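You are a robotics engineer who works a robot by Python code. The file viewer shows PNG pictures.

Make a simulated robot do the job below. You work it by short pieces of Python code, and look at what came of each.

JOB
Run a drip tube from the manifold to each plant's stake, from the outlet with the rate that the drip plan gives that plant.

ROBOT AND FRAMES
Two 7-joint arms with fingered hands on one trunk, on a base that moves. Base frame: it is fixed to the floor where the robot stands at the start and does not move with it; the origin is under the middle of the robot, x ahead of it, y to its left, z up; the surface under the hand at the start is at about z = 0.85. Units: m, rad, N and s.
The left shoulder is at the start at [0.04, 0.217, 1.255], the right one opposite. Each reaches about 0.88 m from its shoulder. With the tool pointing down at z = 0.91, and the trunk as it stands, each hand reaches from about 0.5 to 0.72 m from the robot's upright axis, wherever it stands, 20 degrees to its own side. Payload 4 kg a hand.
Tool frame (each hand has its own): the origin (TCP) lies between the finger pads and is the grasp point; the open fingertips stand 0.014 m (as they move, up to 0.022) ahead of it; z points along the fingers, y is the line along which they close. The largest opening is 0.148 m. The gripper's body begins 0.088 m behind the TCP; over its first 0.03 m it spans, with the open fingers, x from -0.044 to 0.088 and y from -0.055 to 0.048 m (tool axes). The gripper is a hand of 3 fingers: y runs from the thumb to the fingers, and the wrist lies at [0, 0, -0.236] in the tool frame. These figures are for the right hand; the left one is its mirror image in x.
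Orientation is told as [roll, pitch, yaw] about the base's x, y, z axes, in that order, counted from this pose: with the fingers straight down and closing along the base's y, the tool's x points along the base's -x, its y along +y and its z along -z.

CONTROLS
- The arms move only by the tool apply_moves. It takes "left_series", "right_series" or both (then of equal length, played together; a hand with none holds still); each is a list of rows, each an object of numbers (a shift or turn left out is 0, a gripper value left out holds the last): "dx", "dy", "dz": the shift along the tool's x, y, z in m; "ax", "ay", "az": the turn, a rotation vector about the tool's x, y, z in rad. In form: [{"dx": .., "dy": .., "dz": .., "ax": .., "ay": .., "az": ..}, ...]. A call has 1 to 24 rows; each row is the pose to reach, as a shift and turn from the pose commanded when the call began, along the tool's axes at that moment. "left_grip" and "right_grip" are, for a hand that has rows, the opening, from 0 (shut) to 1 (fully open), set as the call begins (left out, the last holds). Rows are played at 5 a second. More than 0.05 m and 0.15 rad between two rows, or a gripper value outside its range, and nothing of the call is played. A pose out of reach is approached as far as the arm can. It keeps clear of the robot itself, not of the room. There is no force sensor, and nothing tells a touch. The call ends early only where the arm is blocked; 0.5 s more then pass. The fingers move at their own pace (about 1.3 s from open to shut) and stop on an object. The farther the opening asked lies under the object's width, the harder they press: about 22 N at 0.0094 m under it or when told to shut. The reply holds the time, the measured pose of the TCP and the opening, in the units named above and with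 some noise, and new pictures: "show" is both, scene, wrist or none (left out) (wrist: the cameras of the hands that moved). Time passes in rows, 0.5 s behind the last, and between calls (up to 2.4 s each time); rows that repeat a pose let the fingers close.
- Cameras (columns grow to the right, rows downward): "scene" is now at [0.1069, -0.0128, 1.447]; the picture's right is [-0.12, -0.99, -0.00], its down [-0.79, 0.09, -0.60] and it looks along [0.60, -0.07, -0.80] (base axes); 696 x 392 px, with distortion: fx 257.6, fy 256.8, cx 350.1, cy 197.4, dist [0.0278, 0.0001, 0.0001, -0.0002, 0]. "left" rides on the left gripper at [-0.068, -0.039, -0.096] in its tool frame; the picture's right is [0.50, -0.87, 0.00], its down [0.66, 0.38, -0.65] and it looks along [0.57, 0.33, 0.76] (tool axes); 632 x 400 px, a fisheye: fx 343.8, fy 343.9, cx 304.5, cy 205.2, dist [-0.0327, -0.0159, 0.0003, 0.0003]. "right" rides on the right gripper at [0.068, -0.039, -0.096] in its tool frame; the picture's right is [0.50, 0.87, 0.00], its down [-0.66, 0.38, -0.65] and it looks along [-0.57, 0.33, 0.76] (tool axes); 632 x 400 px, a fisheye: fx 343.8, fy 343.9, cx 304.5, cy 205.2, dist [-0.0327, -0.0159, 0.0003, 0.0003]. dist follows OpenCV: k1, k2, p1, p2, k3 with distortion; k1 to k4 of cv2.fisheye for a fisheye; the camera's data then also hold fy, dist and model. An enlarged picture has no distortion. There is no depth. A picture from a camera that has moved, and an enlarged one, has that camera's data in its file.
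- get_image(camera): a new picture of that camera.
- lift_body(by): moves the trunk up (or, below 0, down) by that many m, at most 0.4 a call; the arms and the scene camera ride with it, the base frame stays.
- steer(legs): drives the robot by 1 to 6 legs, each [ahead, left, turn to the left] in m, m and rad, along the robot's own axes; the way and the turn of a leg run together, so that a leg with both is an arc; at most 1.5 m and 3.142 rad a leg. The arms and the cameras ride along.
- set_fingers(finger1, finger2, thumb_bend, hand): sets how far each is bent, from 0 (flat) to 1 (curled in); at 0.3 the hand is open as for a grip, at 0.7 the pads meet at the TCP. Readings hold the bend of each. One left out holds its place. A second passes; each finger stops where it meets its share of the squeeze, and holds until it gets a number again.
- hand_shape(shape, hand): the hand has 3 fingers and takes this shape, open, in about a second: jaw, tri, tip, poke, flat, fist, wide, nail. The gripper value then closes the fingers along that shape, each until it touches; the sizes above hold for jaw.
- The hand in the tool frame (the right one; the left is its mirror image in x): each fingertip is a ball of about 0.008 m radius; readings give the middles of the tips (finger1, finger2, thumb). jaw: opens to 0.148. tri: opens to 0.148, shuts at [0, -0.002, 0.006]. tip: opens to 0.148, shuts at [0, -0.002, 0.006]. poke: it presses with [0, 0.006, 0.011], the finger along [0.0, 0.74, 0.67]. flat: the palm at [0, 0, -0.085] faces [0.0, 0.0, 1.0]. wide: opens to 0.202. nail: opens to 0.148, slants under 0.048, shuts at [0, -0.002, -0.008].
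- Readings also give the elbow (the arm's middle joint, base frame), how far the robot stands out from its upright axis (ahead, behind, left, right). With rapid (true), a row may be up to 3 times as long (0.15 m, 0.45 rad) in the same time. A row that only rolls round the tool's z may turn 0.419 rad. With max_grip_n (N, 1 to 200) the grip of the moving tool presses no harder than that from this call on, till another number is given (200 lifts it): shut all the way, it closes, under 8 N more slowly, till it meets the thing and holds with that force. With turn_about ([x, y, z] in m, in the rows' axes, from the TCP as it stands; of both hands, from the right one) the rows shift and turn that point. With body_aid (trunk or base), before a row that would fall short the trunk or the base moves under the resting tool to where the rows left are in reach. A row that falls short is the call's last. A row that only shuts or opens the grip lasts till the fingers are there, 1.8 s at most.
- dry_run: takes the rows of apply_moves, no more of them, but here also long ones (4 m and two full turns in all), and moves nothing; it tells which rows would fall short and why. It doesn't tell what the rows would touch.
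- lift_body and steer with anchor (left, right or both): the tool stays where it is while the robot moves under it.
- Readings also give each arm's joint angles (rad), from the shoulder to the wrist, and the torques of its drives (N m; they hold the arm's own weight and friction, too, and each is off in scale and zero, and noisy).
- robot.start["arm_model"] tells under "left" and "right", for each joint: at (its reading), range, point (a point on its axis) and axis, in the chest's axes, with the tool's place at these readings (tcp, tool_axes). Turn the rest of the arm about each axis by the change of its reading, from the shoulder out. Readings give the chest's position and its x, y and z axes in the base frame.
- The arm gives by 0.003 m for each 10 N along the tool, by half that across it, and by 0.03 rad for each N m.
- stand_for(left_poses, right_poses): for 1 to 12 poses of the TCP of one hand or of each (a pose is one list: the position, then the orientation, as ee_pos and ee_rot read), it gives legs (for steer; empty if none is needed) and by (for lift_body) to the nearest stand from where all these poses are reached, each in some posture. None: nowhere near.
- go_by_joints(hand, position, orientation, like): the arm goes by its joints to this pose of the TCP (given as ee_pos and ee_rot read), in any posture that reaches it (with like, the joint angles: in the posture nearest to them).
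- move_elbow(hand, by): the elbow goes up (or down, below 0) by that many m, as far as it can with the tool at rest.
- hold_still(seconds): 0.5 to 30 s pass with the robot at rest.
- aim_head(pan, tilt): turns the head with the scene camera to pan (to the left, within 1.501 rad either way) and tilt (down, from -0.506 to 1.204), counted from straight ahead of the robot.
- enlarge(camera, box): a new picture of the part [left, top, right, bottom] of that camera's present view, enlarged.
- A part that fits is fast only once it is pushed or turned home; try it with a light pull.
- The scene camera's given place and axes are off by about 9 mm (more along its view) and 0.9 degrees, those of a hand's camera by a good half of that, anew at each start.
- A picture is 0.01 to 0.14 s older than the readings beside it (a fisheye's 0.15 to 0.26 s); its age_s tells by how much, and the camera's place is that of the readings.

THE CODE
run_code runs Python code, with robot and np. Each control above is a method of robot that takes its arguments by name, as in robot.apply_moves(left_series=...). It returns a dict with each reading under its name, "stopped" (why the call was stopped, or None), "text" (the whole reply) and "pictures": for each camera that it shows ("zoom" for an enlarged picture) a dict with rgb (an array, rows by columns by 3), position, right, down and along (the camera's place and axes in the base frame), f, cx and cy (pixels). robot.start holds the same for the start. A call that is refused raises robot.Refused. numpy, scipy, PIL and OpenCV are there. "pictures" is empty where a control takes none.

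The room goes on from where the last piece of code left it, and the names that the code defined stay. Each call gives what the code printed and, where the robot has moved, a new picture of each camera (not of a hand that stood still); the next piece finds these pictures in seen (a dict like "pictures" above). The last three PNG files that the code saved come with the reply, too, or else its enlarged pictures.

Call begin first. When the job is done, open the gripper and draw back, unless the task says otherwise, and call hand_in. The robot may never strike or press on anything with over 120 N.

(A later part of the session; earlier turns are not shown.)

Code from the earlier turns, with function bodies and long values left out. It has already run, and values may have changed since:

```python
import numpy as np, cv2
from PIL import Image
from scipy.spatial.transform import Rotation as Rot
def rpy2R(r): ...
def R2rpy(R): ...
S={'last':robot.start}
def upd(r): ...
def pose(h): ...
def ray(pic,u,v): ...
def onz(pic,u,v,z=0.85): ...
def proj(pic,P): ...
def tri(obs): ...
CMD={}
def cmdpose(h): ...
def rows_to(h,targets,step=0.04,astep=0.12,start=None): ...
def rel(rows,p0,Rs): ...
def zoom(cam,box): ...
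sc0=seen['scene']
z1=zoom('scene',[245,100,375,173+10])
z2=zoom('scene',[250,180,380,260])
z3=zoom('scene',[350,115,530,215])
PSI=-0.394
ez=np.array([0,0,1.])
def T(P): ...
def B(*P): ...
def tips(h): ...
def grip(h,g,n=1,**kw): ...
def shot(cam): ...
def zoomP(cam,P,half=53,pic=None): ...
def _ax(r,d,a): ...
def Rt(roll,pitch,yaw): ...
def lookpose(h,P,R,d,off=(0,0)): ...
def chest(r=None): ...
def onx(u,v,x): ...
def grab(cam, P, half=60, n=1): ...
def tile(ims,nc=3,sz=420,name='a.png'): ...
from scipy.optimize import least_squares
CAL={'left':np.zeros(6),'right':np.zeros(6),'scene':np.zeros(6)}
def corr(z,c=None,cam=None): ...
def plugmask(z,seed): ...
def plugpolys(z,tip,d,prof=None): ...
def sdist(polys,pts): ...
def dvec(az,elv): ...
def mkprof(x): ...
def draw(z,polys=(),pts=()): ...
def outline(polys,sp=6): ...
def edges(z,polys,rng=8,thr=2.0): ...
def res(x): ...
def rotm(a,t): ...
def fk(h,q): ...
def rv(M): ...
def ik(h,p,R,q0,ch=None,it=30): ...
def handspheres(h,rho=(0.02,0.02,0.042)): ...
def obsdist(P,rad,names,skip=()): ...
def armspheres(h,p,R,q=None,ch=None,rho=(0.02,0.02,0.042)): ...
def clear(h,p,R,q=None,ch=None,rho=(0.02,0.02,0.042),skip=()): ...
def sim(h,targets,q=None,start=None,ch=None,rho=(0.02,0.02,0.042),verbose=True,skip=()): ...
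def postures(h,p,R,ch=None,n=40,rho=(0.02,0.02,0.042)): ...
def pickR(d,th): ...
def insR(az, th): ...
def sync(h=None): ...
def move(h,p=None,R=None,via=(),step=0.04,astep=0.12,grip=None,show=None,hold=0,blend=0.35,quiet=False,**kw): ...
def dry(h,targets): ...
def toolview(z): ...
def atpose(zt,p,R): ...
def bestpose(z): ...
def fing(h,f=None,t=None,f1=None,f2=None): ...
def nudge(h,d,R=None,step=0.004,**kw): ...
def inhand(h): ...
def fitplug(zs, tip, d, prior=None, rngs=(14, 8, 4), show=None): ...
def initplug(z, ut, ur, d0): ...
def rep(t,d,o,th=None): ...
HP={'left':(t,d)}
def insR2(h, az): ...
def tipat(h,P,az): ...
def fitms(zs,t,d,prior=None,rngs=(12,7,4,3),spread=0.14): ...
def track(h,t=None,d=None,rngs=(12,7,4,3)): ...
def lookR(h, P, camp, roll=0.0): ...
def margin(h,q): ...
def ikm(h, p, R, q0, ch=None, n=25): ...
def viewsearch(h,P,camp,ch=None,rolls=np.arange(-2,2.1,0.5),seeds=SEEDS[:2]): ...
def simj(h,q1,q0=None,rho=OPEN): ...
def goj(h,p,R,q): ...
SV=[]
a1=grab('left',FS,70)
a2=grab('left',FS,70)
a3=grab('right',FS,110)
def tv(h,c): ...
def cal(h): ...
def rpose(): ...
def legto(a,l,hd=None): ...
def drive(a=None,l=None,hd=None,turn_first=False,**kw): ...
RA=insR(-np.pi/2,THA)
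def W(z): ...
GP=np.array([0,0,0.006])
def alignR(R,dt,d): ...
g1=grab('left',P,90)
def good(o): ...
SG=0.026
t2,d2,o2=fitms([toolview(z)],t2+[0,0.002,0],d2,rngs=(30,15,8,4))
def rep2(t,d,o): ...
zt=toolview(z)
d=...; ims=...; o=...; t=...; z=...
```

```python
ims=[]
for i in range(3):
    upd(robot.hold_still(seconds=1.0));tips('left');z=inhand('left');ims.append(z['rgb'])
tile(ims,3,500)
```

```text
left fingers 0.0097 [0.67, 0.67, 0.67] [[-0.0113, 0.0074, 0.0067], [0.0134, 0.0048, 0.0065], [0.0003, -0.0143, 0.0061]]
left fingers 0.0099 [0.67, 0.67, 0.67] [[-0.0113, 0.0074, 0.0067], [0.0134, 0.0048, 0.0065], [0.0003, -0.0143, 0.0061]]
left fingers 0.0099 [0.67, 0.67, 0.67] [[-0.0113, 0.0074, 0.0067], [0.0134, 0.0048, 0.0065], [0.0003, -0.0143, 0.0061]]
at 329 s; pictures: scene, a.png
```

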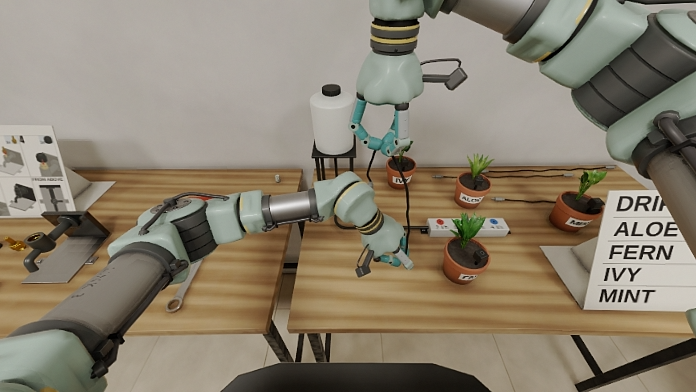

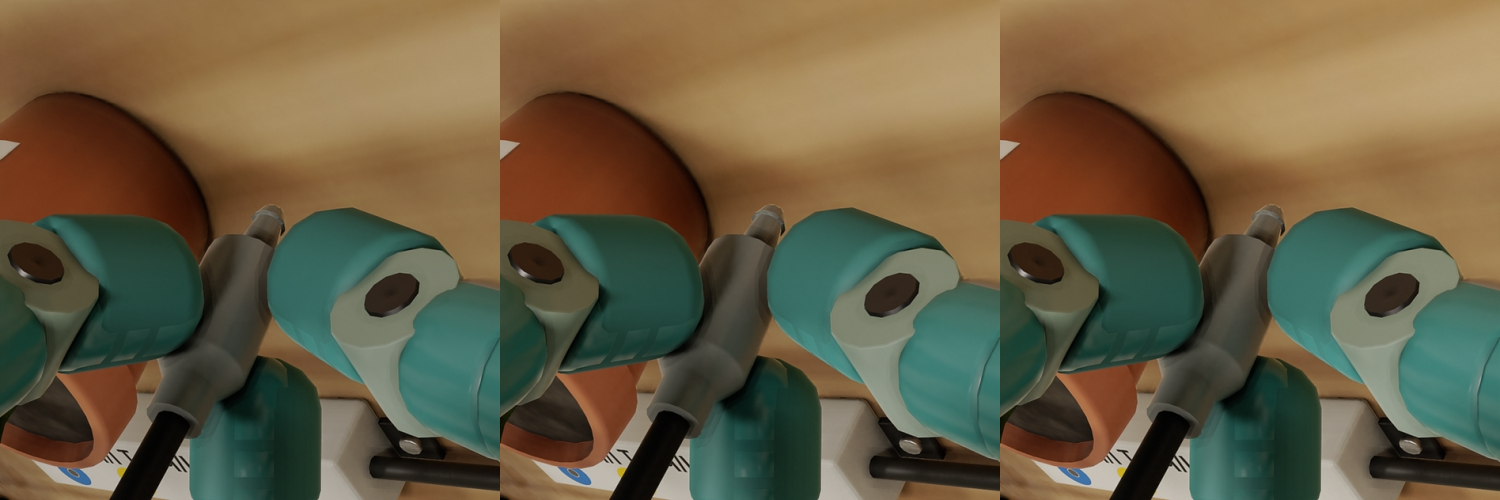

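```python
fing('left',0.58,0.56);fing('left',t=0.628);upd(robot.hold_still(seconds=1.5))
z=inhand('left');t,d,o=fitms([toolview(z)],np.array([0.002,-0.017,0.029]),np.array([0.03,-0.5,0.865]),rngs=(20,12,6,4));rep2(t,d,o);ims=o['ims']
fing('left',0.72);upd(robot.hold_still(seconds=3));tips('left')
z=inhand('left');t,d,o=fitms([toolview(z)],np.array([0.0006,-0.011,0.031]),np.array([-0.05,-0.11,0.99]),rngs=(25,15,8,4));rep2(t,d,o);ims+=o['ims']
tile(ims,2,600)
```

```text
left bend [0.57, 0.57, 0.56] [[-0.0274, 0.0163, 0.006], [0.0277, 0.0143, 0.0057], [0.0002, -0.0347, 0.0058]]
left bend [0.57, 0.57, 0.62] [[-0.0274, 0.0163, 0.006], [0.0283, 0.0161, 0.006], [0.0001, -0.023, 0.0058]]
tip [ 0.0006 -0.0155  0.031 ] tilt x,y [  0.1 -27.7] at tips s 0.0282 xy [ 0.0006 -0.0024] [141] 0.44 122
left bend [0.71, 0.71, 0.62] [[-0.0054, 0.0033, 0.005], [0.0063, 0.0024, 0.0051], [-0.0001, -0.0248, 0.007]]
left fingers 0.0122 [0.71, 0.71, 0.62] [[-0.0054, 0.0033, 0.005], [0.0076, 0.003, 0.0044], [-0.0001, -0.0248, 0.007]]
tip [ 0.0062 -0.0063  0.0268] tilt x,y [14.9  6.7] at tips s 0.0217 xy [ 0.0007 -0.0088] [93] 1.11 35
at 338 s; pictures: scene, a.png
```

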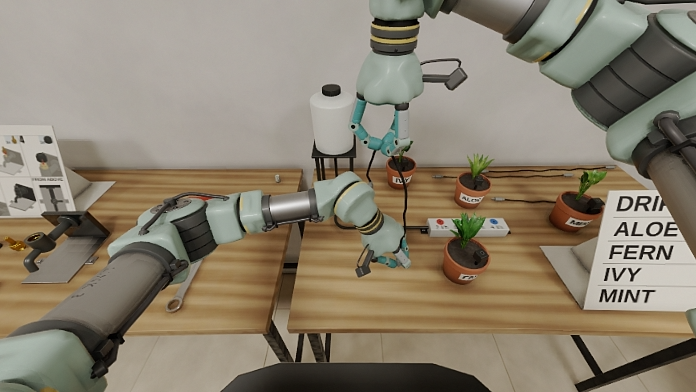

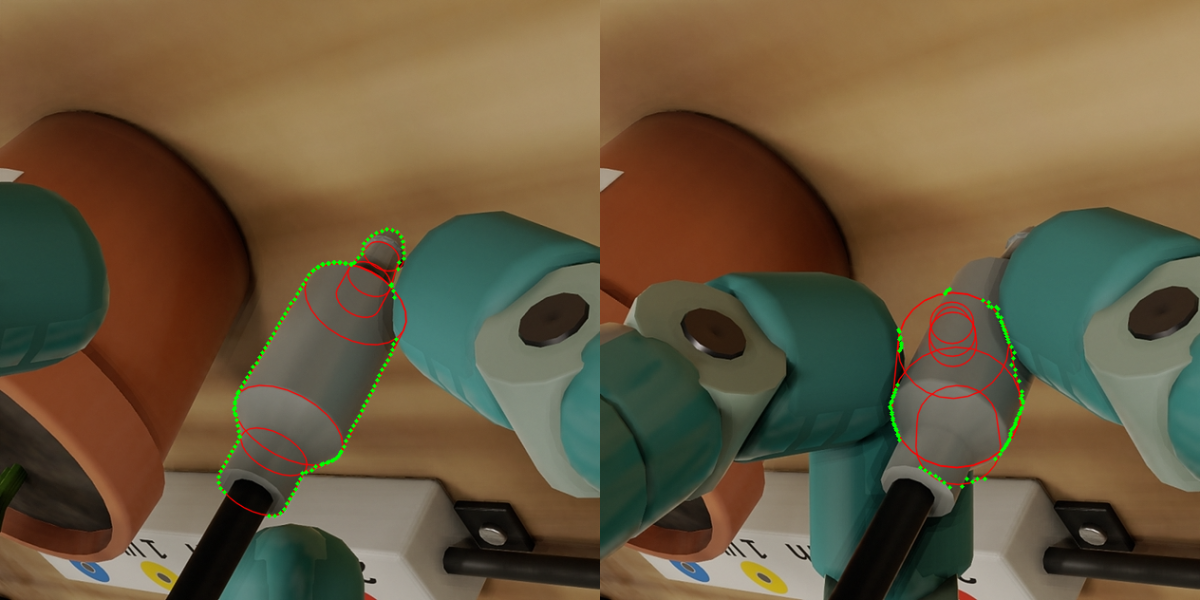

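```python
def hfit(h,z,cands,rngs=(20,12,6,4)):
    best=None;zt=toolview(z)
    for t,d in cands:
        d=np.array(d,float);d/=np.linalg.norm(d)
        b=fitms([zt],np.array(t,float),d,rngs=rngs)
        if b and(best is None or b[2]['score']>best[2]['score']):best=b
    return best
def hcands(c=(0.001,-0.009),s=0.026,tilts=(0,-0.2,-0.42)):
    return [(np.array([c[0],c[1],0.006])+s*np.array([0,np.sin(a),np.cos(a)]),[0,np.sin(a),np.cos(a)]) for a in tilts]
t,d,o=hfit('left',z,hcands());rep2(t,d,o);ims=o['ims']
fing('left',0.58,0.56);nudge('left',-ez*0.003);fing('left',t=0.62);upd(robot.hold_still(seconds=1.0))
z=inhand('left');t,d,o=hfit('left',z,hcands((0.001,-0.003),0.026,(-0.5,)));rep2(t,d,o);ims+=o['ims']
print('s thumb',(t-np.array(S['last']['left_fingertips'][2]))@d,'s fingers',(t-np.array([0,0.004,0.005]))@d)
for f in(0.65,0.68,0.72):fing('left',f)
upd(robot.hold_still(seconds=2));tips('left')
z=inhand('left');t,d,o=hfit('left',z,hcands());rep2(t,d,o);ims+=o['ims']
tile(ims,3,500)
```

```text
tip [ 0.0018 -0.0211  0.0285] tilt x,y [  0.8 -24. ] at tips s 0.0246 xy [ 0.0014 -0.0111] [119] 0.4 106
left bend [0.57, 0.57, 0.57] [[-0.0271, 0.0157, 0.0056], [0.027, 0.0164, 0.0062], [0.0006, -0.0326, 0.006]]
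left at T [0.4598 0.3832 0.9784] err [ 0.0011  0.0016 -0.0005] aerr 0.004 q [ 1.19  0.24 -1.48  1.63 -2.16  1.24  2.57]
left bend [0.57, 0.57, 0.62] [[-0.0283, 0.0161, 0.0055], [0.028, 0.0164, 0.0058], [-0.0005, -0.022, 0.0052]]
tip [ 0.0008 -0.0151  0.0271] tilt x,y [  0.1 -27.9] at tips s 0.0238 xy [ 0.0008 -0.0039] [132] 0.22 114
s thumb 0.016116308634549933 s fingers 0.028448026169341875
left bend [0.65, 0.64, 0.62] [[-0.0148, 0.0089, 0.006], [0.0167, 0.0093, 0.0065], [-0.0005, -0.022, 0.0052]]
left bend [0.68, 0.68, 0.62] [[-0.0097, 0.0062, 0.0054], [0.0102, 0.0061, 0.006], [-0.0005, -0.022, 0.0052]]
left bend [0.7, 0.7, 0.62] [[-0.0058, 0.0038, 0.0053], [0.0059, 0.0038, 0.005], [0.0, -0.0207, 0.0063]]
left fingers 0.0121 [0.7, 0.73, 0.62] [[-0.0078, 0.002, 0.0061], [0.0028, 0.0019, 0.0026], [-0.0002, -0.024, 0.0052]]
tip [ 0.0001 -0.0116  0.0265] tilt x,y [ 3.2 -3.9] at tips s 0.0206 xy [-0.0011 -0.0102] [127] 0.48 102
at 347 s; pictures: scene, left, a.png
```

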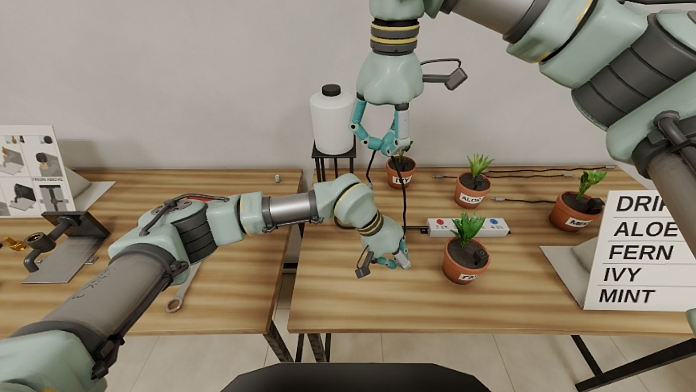

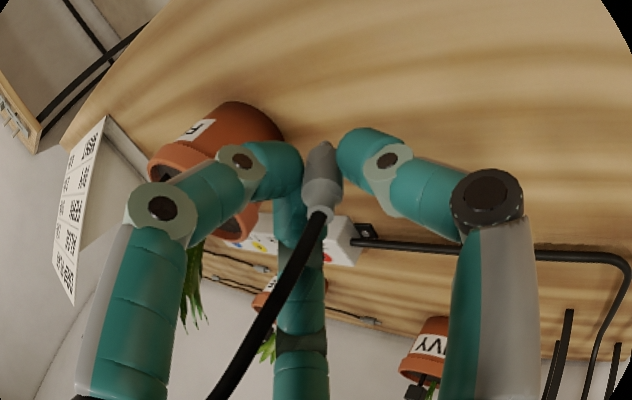

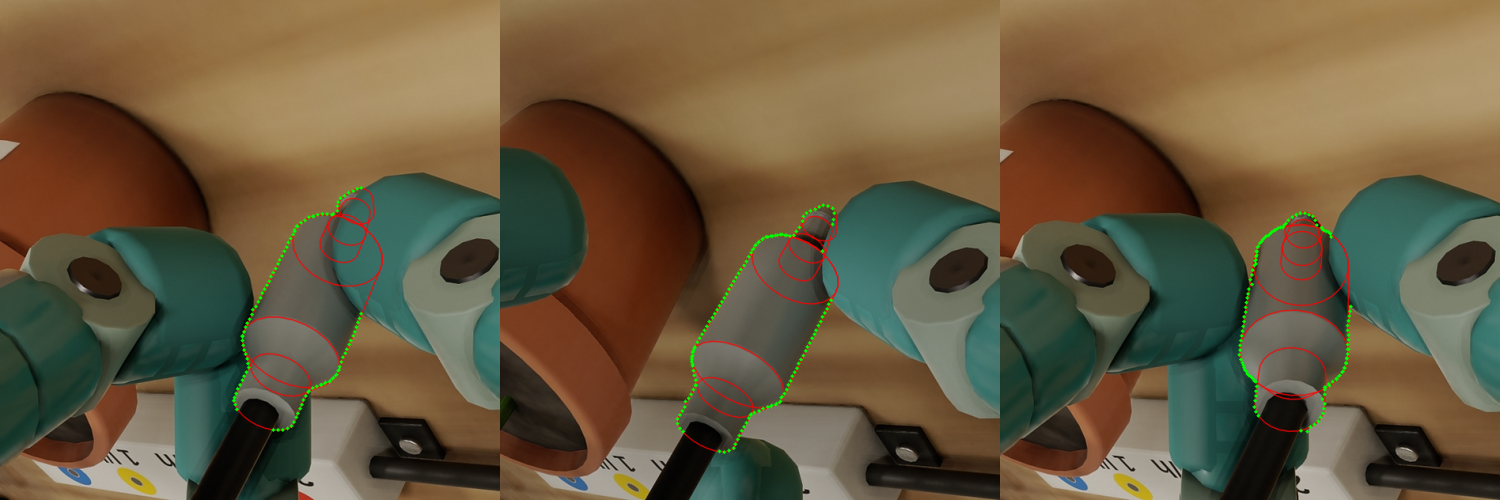

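```python
fing('left',0.58,0.56);nudge('left',ez*0.0025);fing('left',t=0.62);upd(robot.hold_still(seconds=1.0))
z=inhand('left');t,d,o=hfit('left',z,hcands((0.001,-0.003),0.026,(-0.5,)));rep2(t,d,o);ims=o['ims']
print('s thumb',(t-np.array(S['last']['left_fingertips'][2]))@d,'s fingers',(t-np.array([0,0.004,0.005]))@d)
for f in(0.65,0.68,0.72):fing('left',f)
upd(robot.hold_still(seconds=2));tips('left')
z=inhand('left');t,d,o=hfit('left',z,hcands());rep2(t,d,o);ims+=o['ims']
upd(robot.hold_still(seconds=6));tips('left')
z=inhand('left');t,d,o=hfit('left',z,[(t,d)]);rep2(t,d,o);ims+=o['ims']
tile(ims,3,500)
```

```text
left bend [0.57, 0.57, 0.55] [[-0.0269, 0.0159, 0.006], [0.0282, 0.0168, 0.0058], [0.0001, -0.0335, 0.0052]]
left at T [0.4596 0.3823 0.9808] err [ 0.0009  0.0008 -0.0006] aerr 0.004 q [ 1.19  0.24 -1.48  1.63 -2.16  1.24  2.57]
left bend [0.57, 0.57, 0.62] [[-0.0269, 0.0159, 0.006], [0.0282, 0.0168, 0.0058], [0.0, -0.0235, 0.0058]]
tip [-0.0004 -0.0171  0.0295] tilt x,y [ -0.1 -28.1] at tips s 0.0267 xy [-0.0003 -0.0046] [134] 0.15 114
s thumb 0.017963314948934956 s fingers 0.03160375420391519
left bend [0.65, 0.65, 0.62] [[-0.0151, 0.0092, 0.005], [0.0143, 0.0096, 0.0059], [0.0, -0.0235, 0.0058]]
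left bend [0.68, 0.68, 0.62] [[-0.0096, 0.0059, 0.0054], [0.0097, 0.006, 0.0064], [0.0, -0.0235, 0.0058]]
left bend [0.7, 0.71, 0.62] [[-0.0071, 0.0049, 0.0054], [0.0069, 0.0036, 0.0042], [-0.0007, -0.0209, 0.0053]]
left fingers 0.0131 [0.7, 0.73, 0.61] [[-0.0093, 0.0032, 0.0046], [0.0033, 0.0016, 0.002], [0.0003, -0.0239, 0.0056]]
tip [-0.0001 -0.0121  0.0286] tilt x,y [ 3.  -3.8] at tips s 0.0227 xy [-0.0013 -0.0106] [123] 0.49 107
left fingers 0.0131 [0.7, 0.73, 0.61] [[-0.0093, 0.0032, 0.0046], [0.0033, 0.0016, 0.002], [0.0003, -0.0239, 0.0056]]
tip [-0.0001 -0.012   0.0286] tilt x,y [ 3.1 -3.8] at tips s 0.0227 xy [-0.0013 -0.0106] [123] 0.49 107
at 362 s; pictures: scene, left, a.png
```

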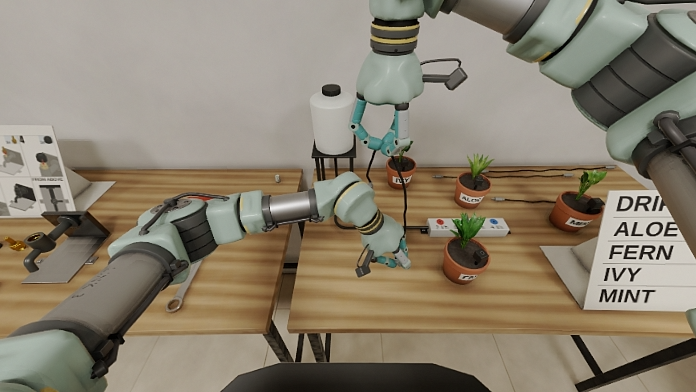

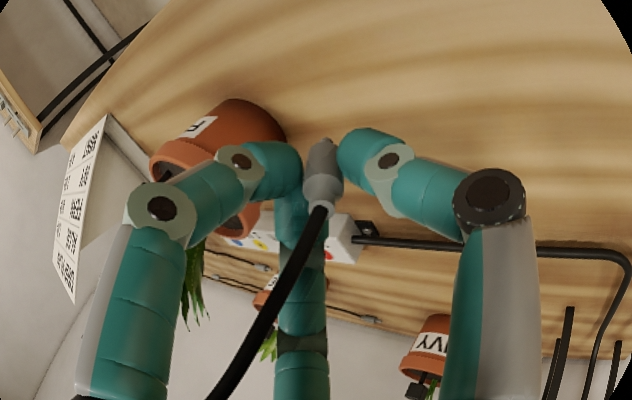

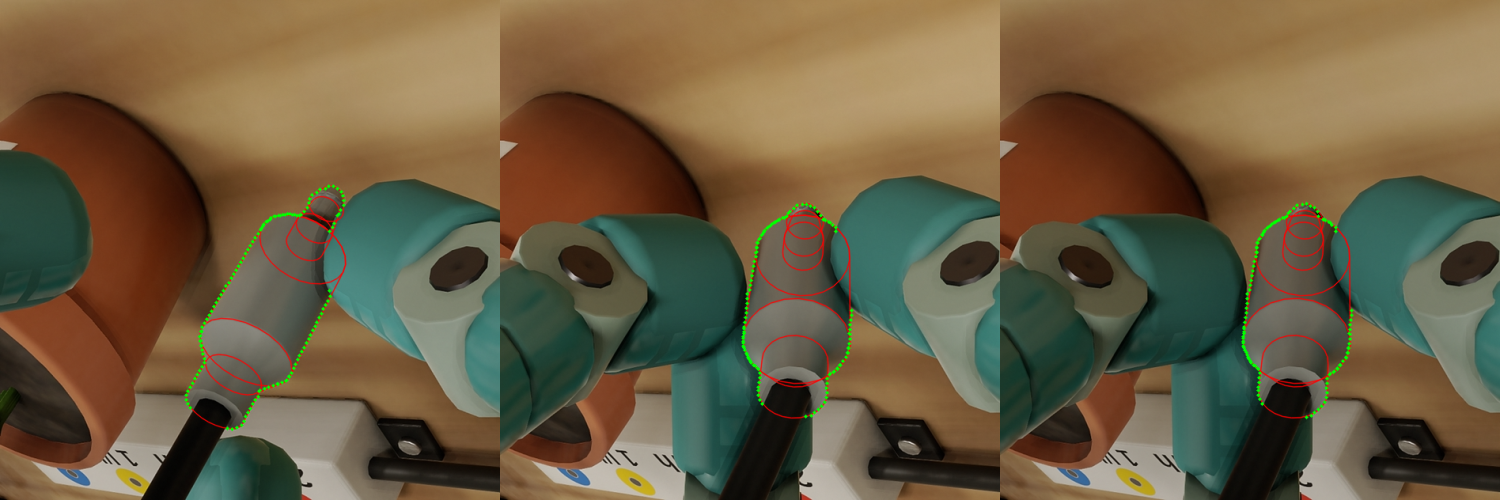

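```python
HP['left']=(t,d)
m1=grab('scene',B(0.68,0.12,0.885),58);m2=grab('scene',B(0.86,0.2,0.95),58);m3=grab('scene',B(0.75,-0.22,0.93),58)
for i,m in enumerate((m1,m2,m3)):Image.fromarray(m['rgb']).save(f'm{i}.png')
```

```text
at 362 s; pictures: m0.png, m1.png, m2.png
```

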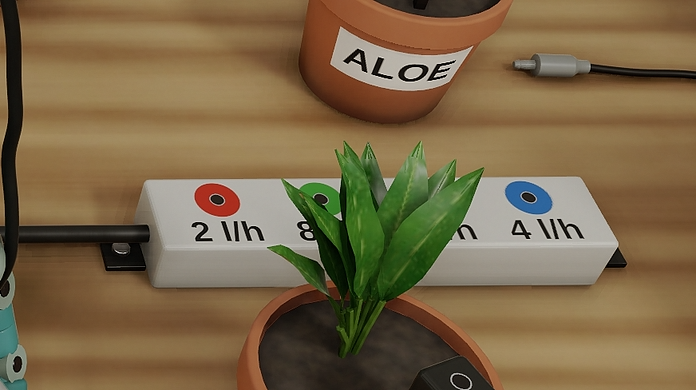

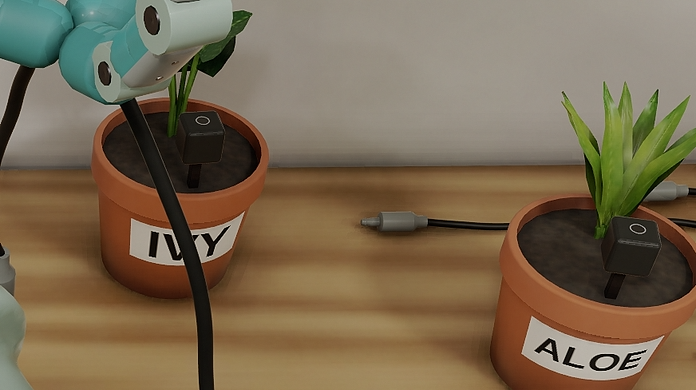

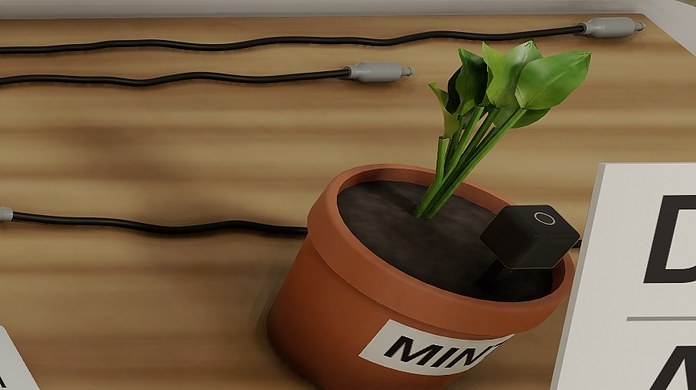

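```python
def prep(z,cam,full):
    z['cam']=cam;z['camR']=_ax(full['right'],full['down'],full['along']);return z
for z_ in(z1,z2,z3):prep(z_,'scene',sc0)
k=632/500
OBS={'fern':[(z2,220,216),(m1,461,381),(SV[0],255*k,242*k),(SV[1],258*k,236*k),(SV[2],277*k,222*k),(a1,308,326),(a2,926-632,324)],
'red':[(z2,263,74),(m1,218,200),(g1,546,527),(a3,147,971-632)],
'green':[(z2,344,76),(m1,321,199),(g1,455,514),(a3,44,970-632)],
'yellow':[(z2,427,79),(g1,375,502)],
'blue':[(z2,510,81),(m1,528,197),(g1,308,493)],
'ivy':[(z1,192,152),(m2,203,120)],
'aloe':[(z1,473,248),(m2,638,229)],
't3a':[(z1,399,240),(m2,361,222)],
't4a':[(z3,64,235),(m1,514,65)],
't3b':[(z3,431,153),(m3,414,72)],
't2b':[(z3,605,127),(m3,644,27)],
}
names=list(OBS);X0=np.array([tri([(corr(z),u,v) for z,u,v in OBS[n]])[0] for n in names])
def res(x):
    C={'scene':x[:6],'left':CAL['left'],'right':x[6:12]};X=x[12:].reshape(-1,3);o=[]
    for n,P in zip(names,X):
        for z,u,v in OBS[n]:
            dist=np.linalg.norm(P-z['position']);sg=z['f']*np.hypot(0.0015,0.001/dist)
            o.append((proj(corr(z,C[z['cam']]),P)-[u,v])/sg)
        if n[0]=='t':o.append([(P[2]-0.857)/0.001])
    return np.concatenate(o+[x[:3]/0.008,x[3:6]/0.012,(x[6:9]-CAL['right'][:3])/0.002,x[9:12]/0.005])
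s=least_squares(res,np.r_[np.zeros(6),CAL['right'],X0.ravel()],x_scale=1e-3);print(s.x[:12],np.round(s.fun,1))
CAL['scene']=s.x[:6];MAP=dict(zip(names,s.x[12:].reshape(-1,3)))
for n in names:print(n,T(MAP[n]))
zs_=MAP['fern'][2]
MAP['mint']=onz(corr(m3),544,218,zs_);print('mint',T(MAP['mint']))
for n,z,uv,zz in [('fern rim',z2,(227,221),0.945),('ivy rim',m2,(180,148),0.945),('aloe rim',z1,(491,268),0.945),('mint rim',m3,(440,236),0.945),('mint stem',m3,(426,214),0.94),('aloe stem',z1,(500,254),0.94),('ivy stem',m2,(172,136),0.94),('man FL',m1,(163,250),0.885),('man FR',m1,(617,245),0.885),('man BL',m1,(148,181),0.885),('t2a',z3,(72,126),0.857),('wall',m2,(400,168),0.85)]:print(n,T(onz(corr(z),*uv,zz)))
```

```text
[-0.0023  0.0129  0.0094 -0.0016 -0.0112  0.0056  0.0014  0.0004 -0.
  0.0011  0.0046  0.0011] [ 0.4  0.4 -0.6  0.3 -0.2  0.1  1.1 -0.2 -0.8 -0.2 -0.3  0.8 -0.  -0.1
 -0.2  0.2  0.3 -0.2  0.1  0.2 -0.  -0.2  0.3  0.2 -0.1 -0.2  0.  -0.2
  0.2  0.3 -0.  -0.1 -0.  -0.   0.  -0.1 -0.2 -0.2 -0.2 -0.3  0.  -0.1
  0.   0.1 -0.   0.1 -0.  -0.1 -0.3 -0.2  0.3  0.  -0.1 -0.2 -0.4  0.2
  0.2 -0.1  0.2 -0.2 -0.2  0.3  0.1 -0.  -0.   0.   0.  -0.  -0.3  1.6
  1.2 -0.1 -0.9  0.5  0.5 -0.3 -0.   0.2  0.9  0.2]
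fern [0.4716 0.1911 0.986 ]
red [0.6571 0.2195 0.8869]
green [0.6578 0.164  0.8862]
yellow [0.6573 0.1083 0.8866]
blue [0.6577 0.0524 0.8867]
ivy [0.8615 0.3135 0.9863]
aloe [0.7554 0.0936 0.9866]
t3a [0.9238 0.178  0.8569]
t4a [ 0.7903 -0.0036  0.8569]
t3b [ 0.9219 -0.3756  0.8571]
t2b [ 0.9698 -0.5644  0.857 ]
mint [ 0.6498 -0.1968  0.986 ]
fern rim [0.4974 0.2009 0.945 ]
ivy rim [0.8905 0.3179 0.945 ]
aloe rim [0.7843 0.0849 0.945 ]
mint rim [ 0.6789 -0.1888  0.945 ]
mint stem [ 0.7005 -0.1979  0.94  ]
aloe stem [0.8064 0.0799 0.94  ]
ivy stem [0.9103 0.3195 0.94  ]
man FL [0.6239 0.2568 0.885 ]
man FR [0.6248 0.018  0.885 ]
man BL [0.6726 0.254  0.885 ]
t2a [ 0.9539 -0.0114  0.857 ]
wall [0.9935 0.1331 0.85  ]
at 362 s; pictures: none, as the robot has not moved
```

```python
scn=shot('scene');scn['cam']='scene';scn['camR']=_ax(scn['right'],scn['down'],scn['along']);sc0['cam']='scene'
for n,a_,b_ in [('signTL',(397,168),(607,192)),('signBL',(388,279),(582,310)),('plateBL',(387,222),(539,247)),('tanktop',(166,54),(332,90)),('standFL',(167,126),(313,158)),('standFR',(212,126),(356,158))]:
    P,e=tri([(corr(sc0),*a_),(corr(scn),*b_)]);print(n,T(P),e)
CYL={'fernpot':(0.497,0.2,0.058,0.945),'fernleaf':(0.522,0.208,0.05,1.06),'fernstake':(0.4716,0.191,0.016,0.987),
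 'aloepot':(0.784,0.085,0.058,0.945),'aloeleaf':(0.808,0.08,0.04,1.05),'aloestake':(0.7554,0.0936,0.016,0.987),
 'ivypot':(0.89,0.318,0.058,0.945),'ivyleaf':(0.912,0.32,0.04,1.05),'ivystake':(0.8615,0.3135,0.016,0.987),
 'mintpot':(0.679,-0.189,0.058,0.945),'mintleaf':(0.702,-0.198,0.04,1.05),'mintstake':(0.65,-0.197,0.016,0.987),'tank':(0.86,0.55,0.12,1.36)}
BOX={'table':([0.35,-0.62,0.8],[1.0,2.5,0.85]),'wall':([1.0,-2,0],[2,3,3]),'man':([0.622,0.016,0.85],[0.675,0.257,0.8866]),
 'signA':([0.39,-0.53,0.85],[0.56,-0.065,0.95]),'signB':([0.43,-0.53,0.95],[0.56,-0.065,1.04]),'signC':([0.48,-0.53,1.04],[0.56,-0.065,1.135])}
def axR(h,phi):
    # held plug straight down, tool +y toward table azimuth phi (degrees)
    y=B(np.cos(np.radians(phi)),np.sin(np.radians(phi)),0);R=np.stack([np.cross(y,-ez),y,-ez],1)
    return alignR(R,HP[h][1],-ez) if h in HP else R
def tipat(h,P,phi):
    R=axR(h,phi);return np.array(P)-R@HP[h][0],R
def vR(phi):
    y=B(np.cos(np.radians(phi)),np.sin(np.radians(phi)),0);return np.stack([np.cross(y,-ez),y,-ez],1)
def phiof(h): y=T(CMD[h][1][:,1]);return np.degrees(np.arctan2(y[1],y[0]))%360
def move2(tl,tr,step=0.025,astep=0.1,blend=0.35):
    st={h:CMD[h] for h in('left','right')};tg={'left':tl or st['left'],'right':tr or st['right']}
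    n=max(len(rows_to(h,[tg[h]],step,astep,st[h])) for h in st)
    rows={h:[(st[h][0]+(np.array(tg[h][0])-st[h][0])*i/n,st[h][1]@Rot.from_rotvec(rv(st[h][1].T@tg[h][1])*i/n).as_matrix()) for i in range(1,n+1)] for h in st};S['ok']=True
    for i in range(0,n,24):
        r=upd(robot.apply_moves(left_series=rel(rows['left'][i:i+24],*CMD['left']),right_series=rel(rows['right'][i:i+24],*CMD['right'])))
        for h in st:
            g=rows[h][i:i+24][-1];pe,Re=pose(h);CMD[h]=(g[0]+blend*(pe-g[0]),g[1]@Rot.from_rotvec(blend*rv(g[1].T@Re)).as_matrix())
            if np.linalg.norm(pe-g[0])>0.012 or np.linalg.norm(rv(Re.T@g[1]))>0.05 or r.get('stopped'):S['ok']=False
        if not S['ok']:
            print('SHORT',[l for l in r['text'].split('\n') if ': [' not in l and '_shape' not in l]);sync();break
    for h in st:print(h,'at T',T(pose(h)[0]),'phi',round(phiof(h)),'q',np.round(r[h+'_joint angles'],2))
    return r
def chestat(a,l,hd,z=None):
    c,Rc=chest();return B(a,l,z or c[2]),Rot.from_rotvec([0,0,PSI+hd]).as_matrix()
RHOA=(0.008,0.008,0.024)
print(phiof('left'),phiof('right'))
tL=[(B(0.459,0.42,1.10),CMD['left'][1]),tipat('left',B(0.47,0.45,1.09),260),tipat('left',B(0.54,0.62,1.10),260)]
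tR=[(B(0.47,0.25,1.30),CMD['right'][1]),(B(0.47,0.24,1.29),vR(phiof('right')+80)),(B(0.54,0.41,1.29),vR(phiof('right')+80))]
qL,_=sim('left',tL,rho=RHOA);qR,_=sim('right',tR)
ch=chestat(0.10,0.05,0);off=B(0.107,-0.448,0)
sim('left',[tipat('left',MAP['green']+ez*0.2,260),tipat('left',MAP['green']-ez*0.012,260)],q=qL,start=(tL[-1][0]+off,tL[-1][1]),ch=ch,rho=RHOA)
sim('right',[(B(0.66,-0.03,1.28),tR[-1][1]),(B(0.66,-0.03,1.07),tR[-1][1])],q=qR,start=(tR[-1][0]+off,tR[-1][1]),ch=ch)
```

```text
signTL [ 0.5494 -0.0678  1.112 ] [0.0018, 0.0018]
signBL [ 0.3955 -0.0647  0.8561] [0.0011, 0.0011]
plateBL [ 0.5913 -0.0729  0.8432] [0.0005, 0.0005]
tanktop [0.8463 0.5535 1.2376] [0.0025, 0.0025]
standFL [0.7788 0.6202 1.0556] [0.0019, 0.0019]
standFR [0.7895 0.4866 1.0496] [0.0044, 0.0044]
270.4928876190885 142.13870098852976
[0.459 0.42  1.1  ] q [ 1.39  0.34 -1.38  1.77 -2.02  1.41  2.57] err 0.0 [(0.121, 'fernleaf', 'j2'), (0.129, 'table', 'tip'), (0.132, 'fernpot', 'tip')]
[0.4698 0.4397 1.1193] q [ 1.69  0.09 -1.65  1.47 -1.92  1.78  2.21] err 0.0 [(0.163, 'fernleaf', 'tip'), (0.211, 'tank', 'wrist'), (0.216, 'fernpot', 'tip')]
[0.5398 0.6097 1.1293] q [ 1.75  0.42 -1.73  1.43 -1.88  1.81  1.82] err 0.0 [(0.139, 'tank', 'wrist'), (0.192, 'fernleaf', 'j2'), (0.255, 'fernpot', 'tip')]
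[0.47 0.25 1.3 ] q [ 1.94  0.76 -1.44  1.65 -2.23  2.48  0.65] err 0.0 [(0.22, 'fernleaf', 'tip'), (0.234, 'tank', 'palm'), (0.298, 'signC', 'upper')]
[0.47 0.24 1.29] q [ 2.05  0.79 -1.63  1.67 -2.03  2.28 -0.65] err 0.0 [(0.216, 'fernleaf', 'tip'), (0.289, 'fernstake', 'tip'), (0.304, 'signC', 'upper')]
[0.54 0.41 1.29] q [ 1.96  0.31 -1.59  1.26 -2.03  2.22 -0.55] err 0.0 [(0.153, 'tank', 'cam'), (0.216, 'fernleaf', 'tip'), (0.292, 'fernstake', 'tip')]
[0.6576 0.1537 1.1155] q [ 1.71  0.37 -1.74  1.32 -1.88  1.79  1.77] err 0.0 [(0.095, 'fernleaf', 'tip'), (0.12, 'aloeleaf', 'j2'), (0.145, 'aloestake', 'tip')]
[0.6576 0.1537 0.9035] q [ 1.33  0.3  -1.77  1.13 -2.    1.46  1.82] err 0.0 [(0.001, 'man', 'tip'), (0.005, 'fernleaf', 'cam'), (0.025, 'aloepot', 'j2')]
[ 0.66 -0.03  1.28] q [ 1.94  0.26 -1.61  1.15 -2.04  2.2  -0.6 ] err 0.0 [(0.158, 'signC', 'tip'), (0.236, 'wall', 'cam'), (0.238, 'aloeleaf', 'tip')]
[ 0.66 -0.03  1.07] q [ 1.54  0.33 -1.58  1.35 -2.19  1.88 -0.31] err 0.0 [(0.06, 'signC', 'j2'), (0.086, 'signB', 'tip'), (0.09, 'mintleaf', 'j2')]
at 362 s; pictures: none, as the robot has not moved
```

```python
BOX['plate']=([0.39,-0.53,0.85],[0.595,-0.065,0.855]);CYL['tank']=(0.846,0.553,0.10,1.25)
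RB=vR(phiof('right')+80)
move2((B(0.459,0.42,1.10),CMD['left'][1]),(B(0.47,0.27,1.30),CMD['right'][1]))
move2(tipat('left',B(0.47,0.45,1.10),240),(B(0.45,0.25,1.28),RB))
tips('left');tips('right')
z=inhand('left');t,d,o=hfit('left',z,[HP['left']]);rep2(t,d,o)
g2=grab('scene',B(0.47,0.33,1.2),110)
tile(o['ims']+[g2['rgb']],2,632)
```

```text
left at T [0.4595 0.4188 1.1003] phi 271 q [ 1.38  0.35 -1.37  1.78 -2.02  1.42  2.57]
right at T [0.4726 0.2664 1.2972] phi 142 q [ 1.93  0.72 -1.42  1.66 -2.22  2.49  0.7 ]
left at T [0.4654 0.4408 1.1297] phi 240 q [ 1.74  0.09 -1.66  1.48 -1.88  1.8   1.86]
right at T [0.4519 0.2488 1.2791] phi 222 q [ 2.03  0.81 -1.59  1.78 -2.    2.26 -0.54]
left fingers 0.0133 [0.7, 0.72, 0.62] [[-0.0067, 0.0043, 0.0054], [0.0048, 0.0006, 0.0029], [-0.0005, -0.0225, 0.0056]]
right nail 0.0001 [0.73, 0.73, 0.64] [[0.008, 0.0065, -0.0062], [-0.0076, 0.0048, -0.0065], [-0.0001, -0.0082, -0.0074]]
tip [-0.0015 -0.0183  0.0226] tilt x,y [13.7 -7.7] at tips s 0.0173 xy [-0.0056 -0.016 ] [69] 0.45 50
at 369 s; pictures: scene, right, left, a.png
```

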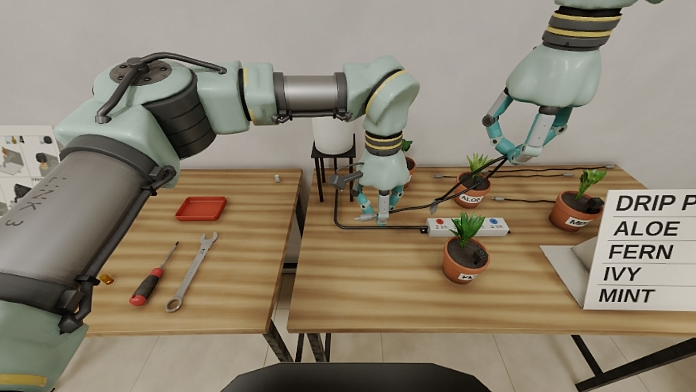

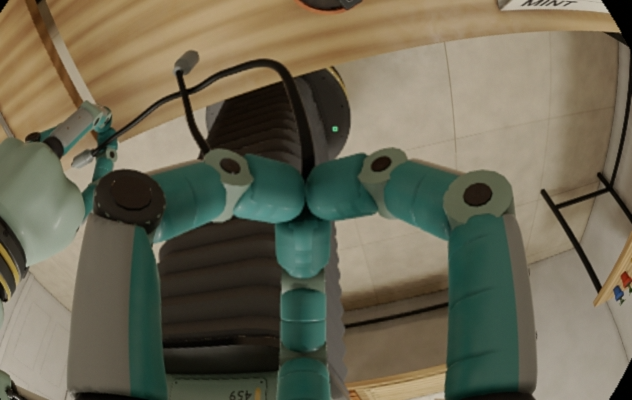

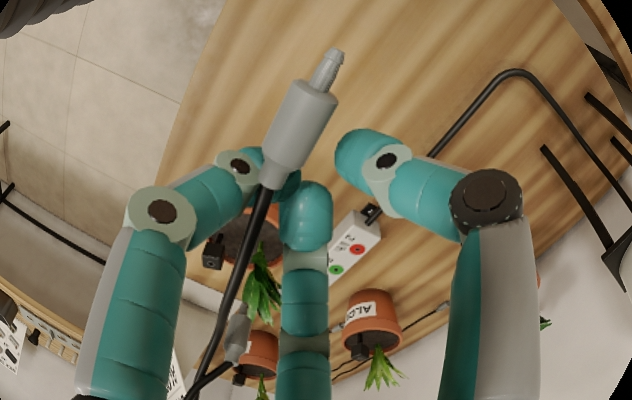

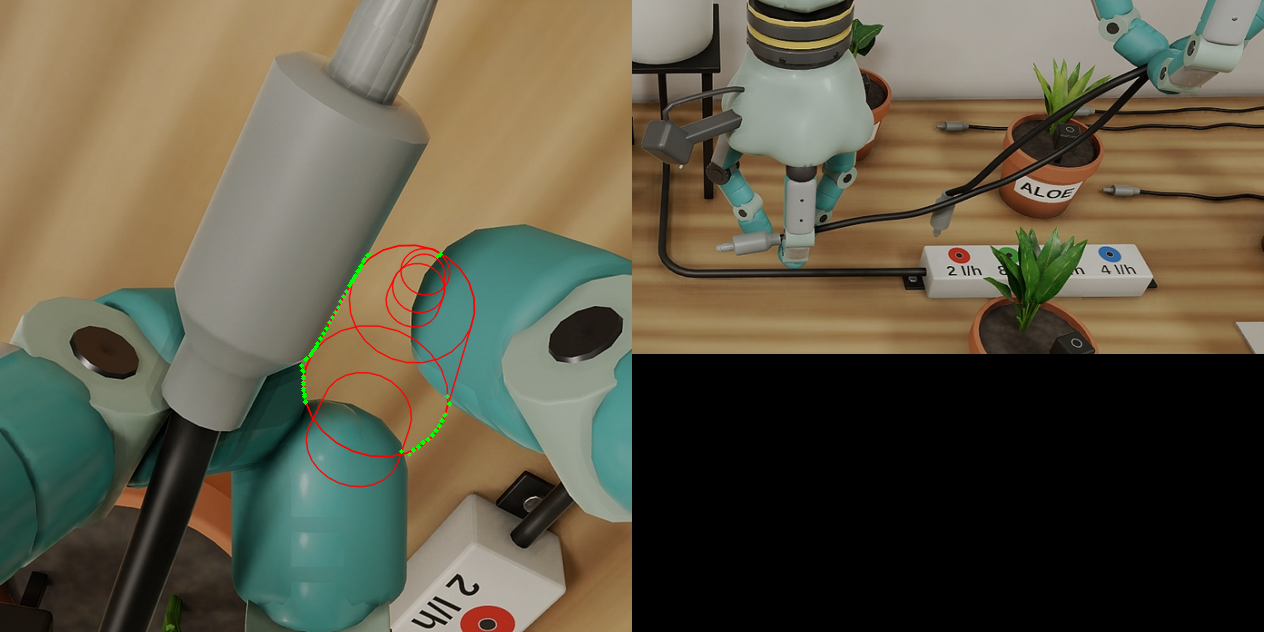

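```python
HP.pop('left')
move2((B(0.46,0.52,1.03),RA),(B(0.50,0.40,1.29),RB))
upd(robot.hand_shape(shape='tri',hand='left'))
move('left',B(0.48,0.56,0.99),RA,grip=0.45)
move('right',B(0.50,0.42,1.28),RB)
upd(robot.hold_still(seconds=3))
P=B(0.52,0.40,0.97)
g1=grab('left',P,110);g2=grab('scene',P,58)
tile([g1['rgb'],g2['rgb']],2,632)
```

```text
left at T [0.46   0.5223 1.0296] phi 270 q [ 1.24  0.61 -1.4   1.88 -2.01  1.3   2.41]
right at T [0.5008 0.4023 1.2895] phi 222 q [ 1.97  0.39 -1.53  1.48 -2.01  2.23 -0.39]
left at T [0.4813 0.5605 0.9904] err [0.0013 0.0005 0.0004] aerr 0.007 q [ 1.19  0.68 -1.42  1.78 -1.93  1.23  2.24]
right at T [0.5012 0.4217 1.2779] err [ 0.0012  0.0017 -0.0021] aerr 0.003 q [ 1.95  0.35 -1.52  1.48 -2.02  2.22 -0.35]
at 380 s; pictures: scene, right, left, a.png
```

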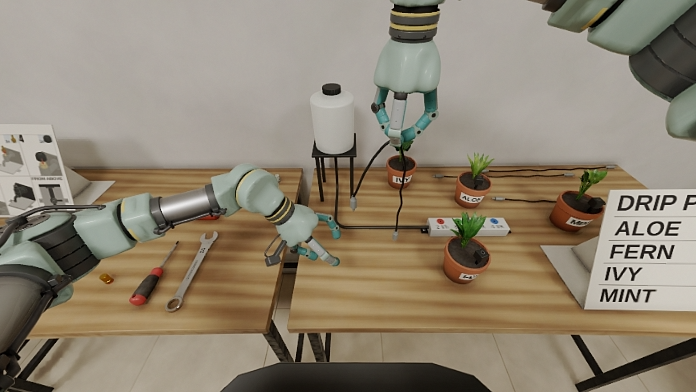

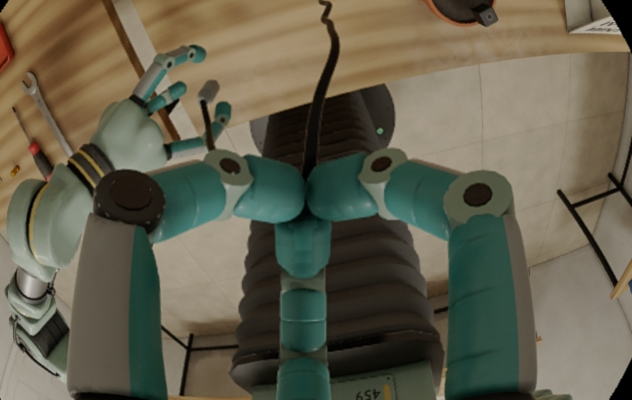

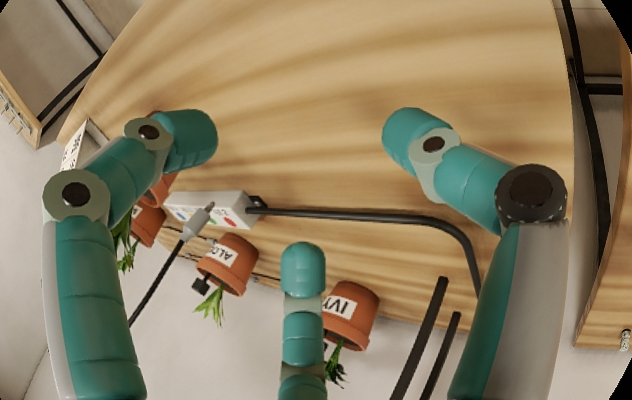

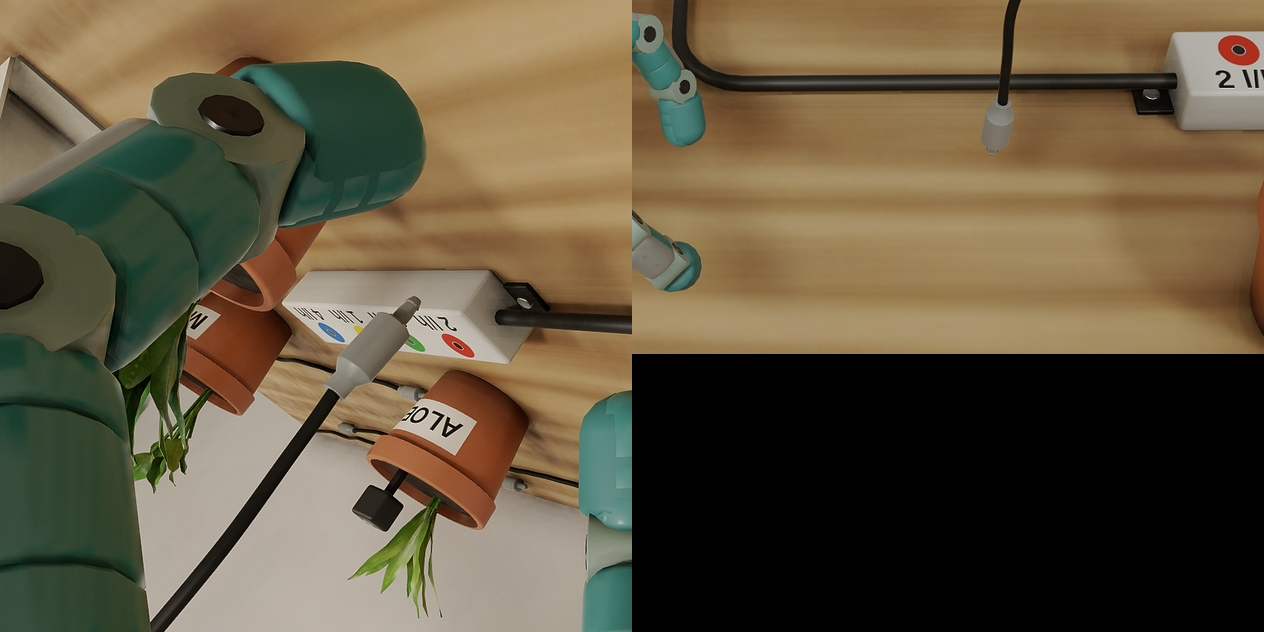

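```python
move('right',B(0.52,0.42,1.28),vR(115),astep=0.08)
upd(robot.hold_still(seconds=3))
P=B(0.47,0.39,0.97)
g1=grab('left',P,110);g2=grab('scene',P,58)
tile([g1['rgb'],g2['rgb']],2,632)
```

```text
right at T [0.5197 0.4182 1.2812] err [-0.0003 -0.0018  0.0012] aerr 0.004 q [ 1.83  0.31 -1.34  1.39 -2.34  2.47  1.31]
at 388 s; pictures: scene, right, a.png
```

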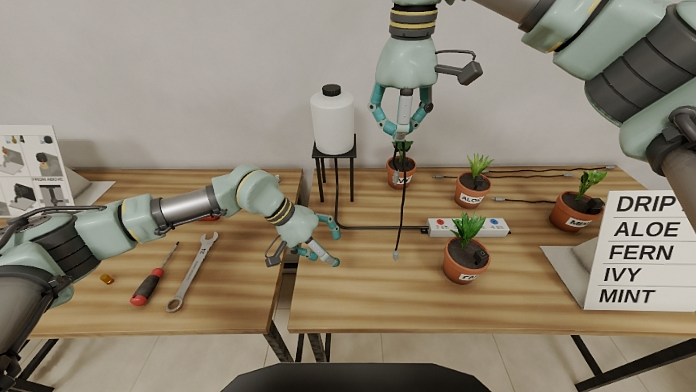

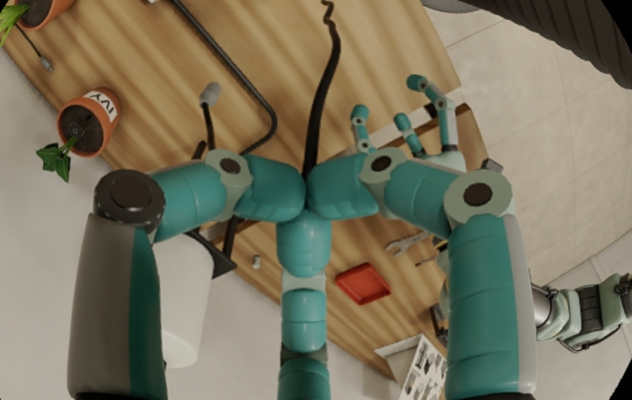

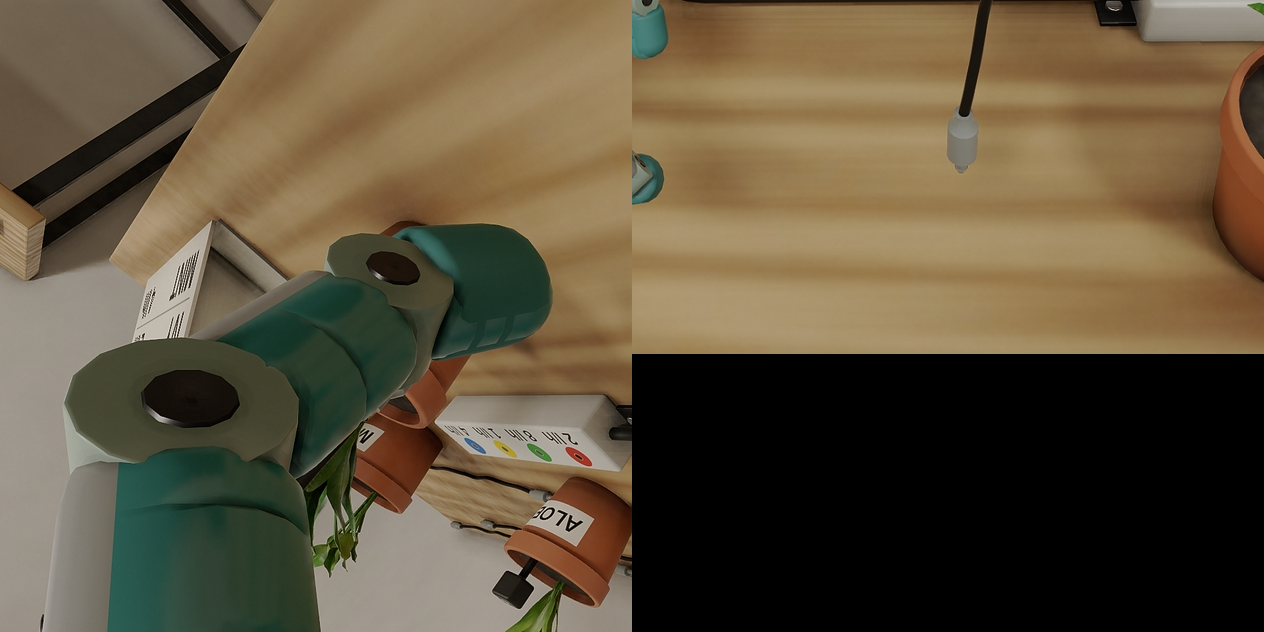

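```python
k=696/632
t=onz(corr(g2),(961-632)*k,170*k,CMD['right'][0][2]-0.3238);print(T(t))
THA=np.radians(65);RA=insR(-np.pi/2,THA);dT=np.array([0,-np.cos(THA),np.sin(THA)])
move('left',t+ez*0.026-RA@GP+B(0,0.035,0),RA,step=0.02)
def seekplug(h,tw,dw,half=75):
    z=grab(h,tw-dw*0.02,half);p_,R_=bestpose(z);zt=toolview(z);best=None
    t0=R_.T@(tw-p_);d0=R_.T@dw
    for off in[(0,0),(1,0),(-1,0),(0,1),(0,-1)]:
        tt=t0+0.004*(off[0]*zt['right']+off[1]*zt['down'])
        try:t2,d2,o=fitplug([zt],tt,d0,rngs=(30,15,8,4))
        except Exception:continue
        sc_=(np.abs(sdist(plugpolys(zt,t2,d2),edges(zt,plugpolys(zt,t2,d2),3)))<0.7).sum()
        if best is None or sc_>best[0]:best=(sc_,t2,d2)
    t2,d2,o=fitms([zt],best[1],best[2])
    print('tool',t2,d2,'world',T(p_+R_@t2),T(R_@d2),o['n'],o['med'],o['score'])
    return t2,d2,o,p_+R_@t2,R_@d2
t2,d2,o,tw,dw=seekplug('left',t,-ez)
tile(o['ims'],1,632)
```

```text
[0.4701 0.395  0.9566]
left at T [0.4702 0.4324 0.9878] err [ 0.0001 -0.0001 -0.0003] aerr 0.003 q [ 1.26  0.31 -1.51  1.66 -2.15  1.34  2.52]
tool [0.0046 0.0185 0.0506] [-0.0468 -0.3686  0.9284] world [0.4745 0.3944 0.949 ] [-0.047  -0.0587 -0.9972] [156] 0.06 144
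at 391 s; pictures: scene, left, a.png
```

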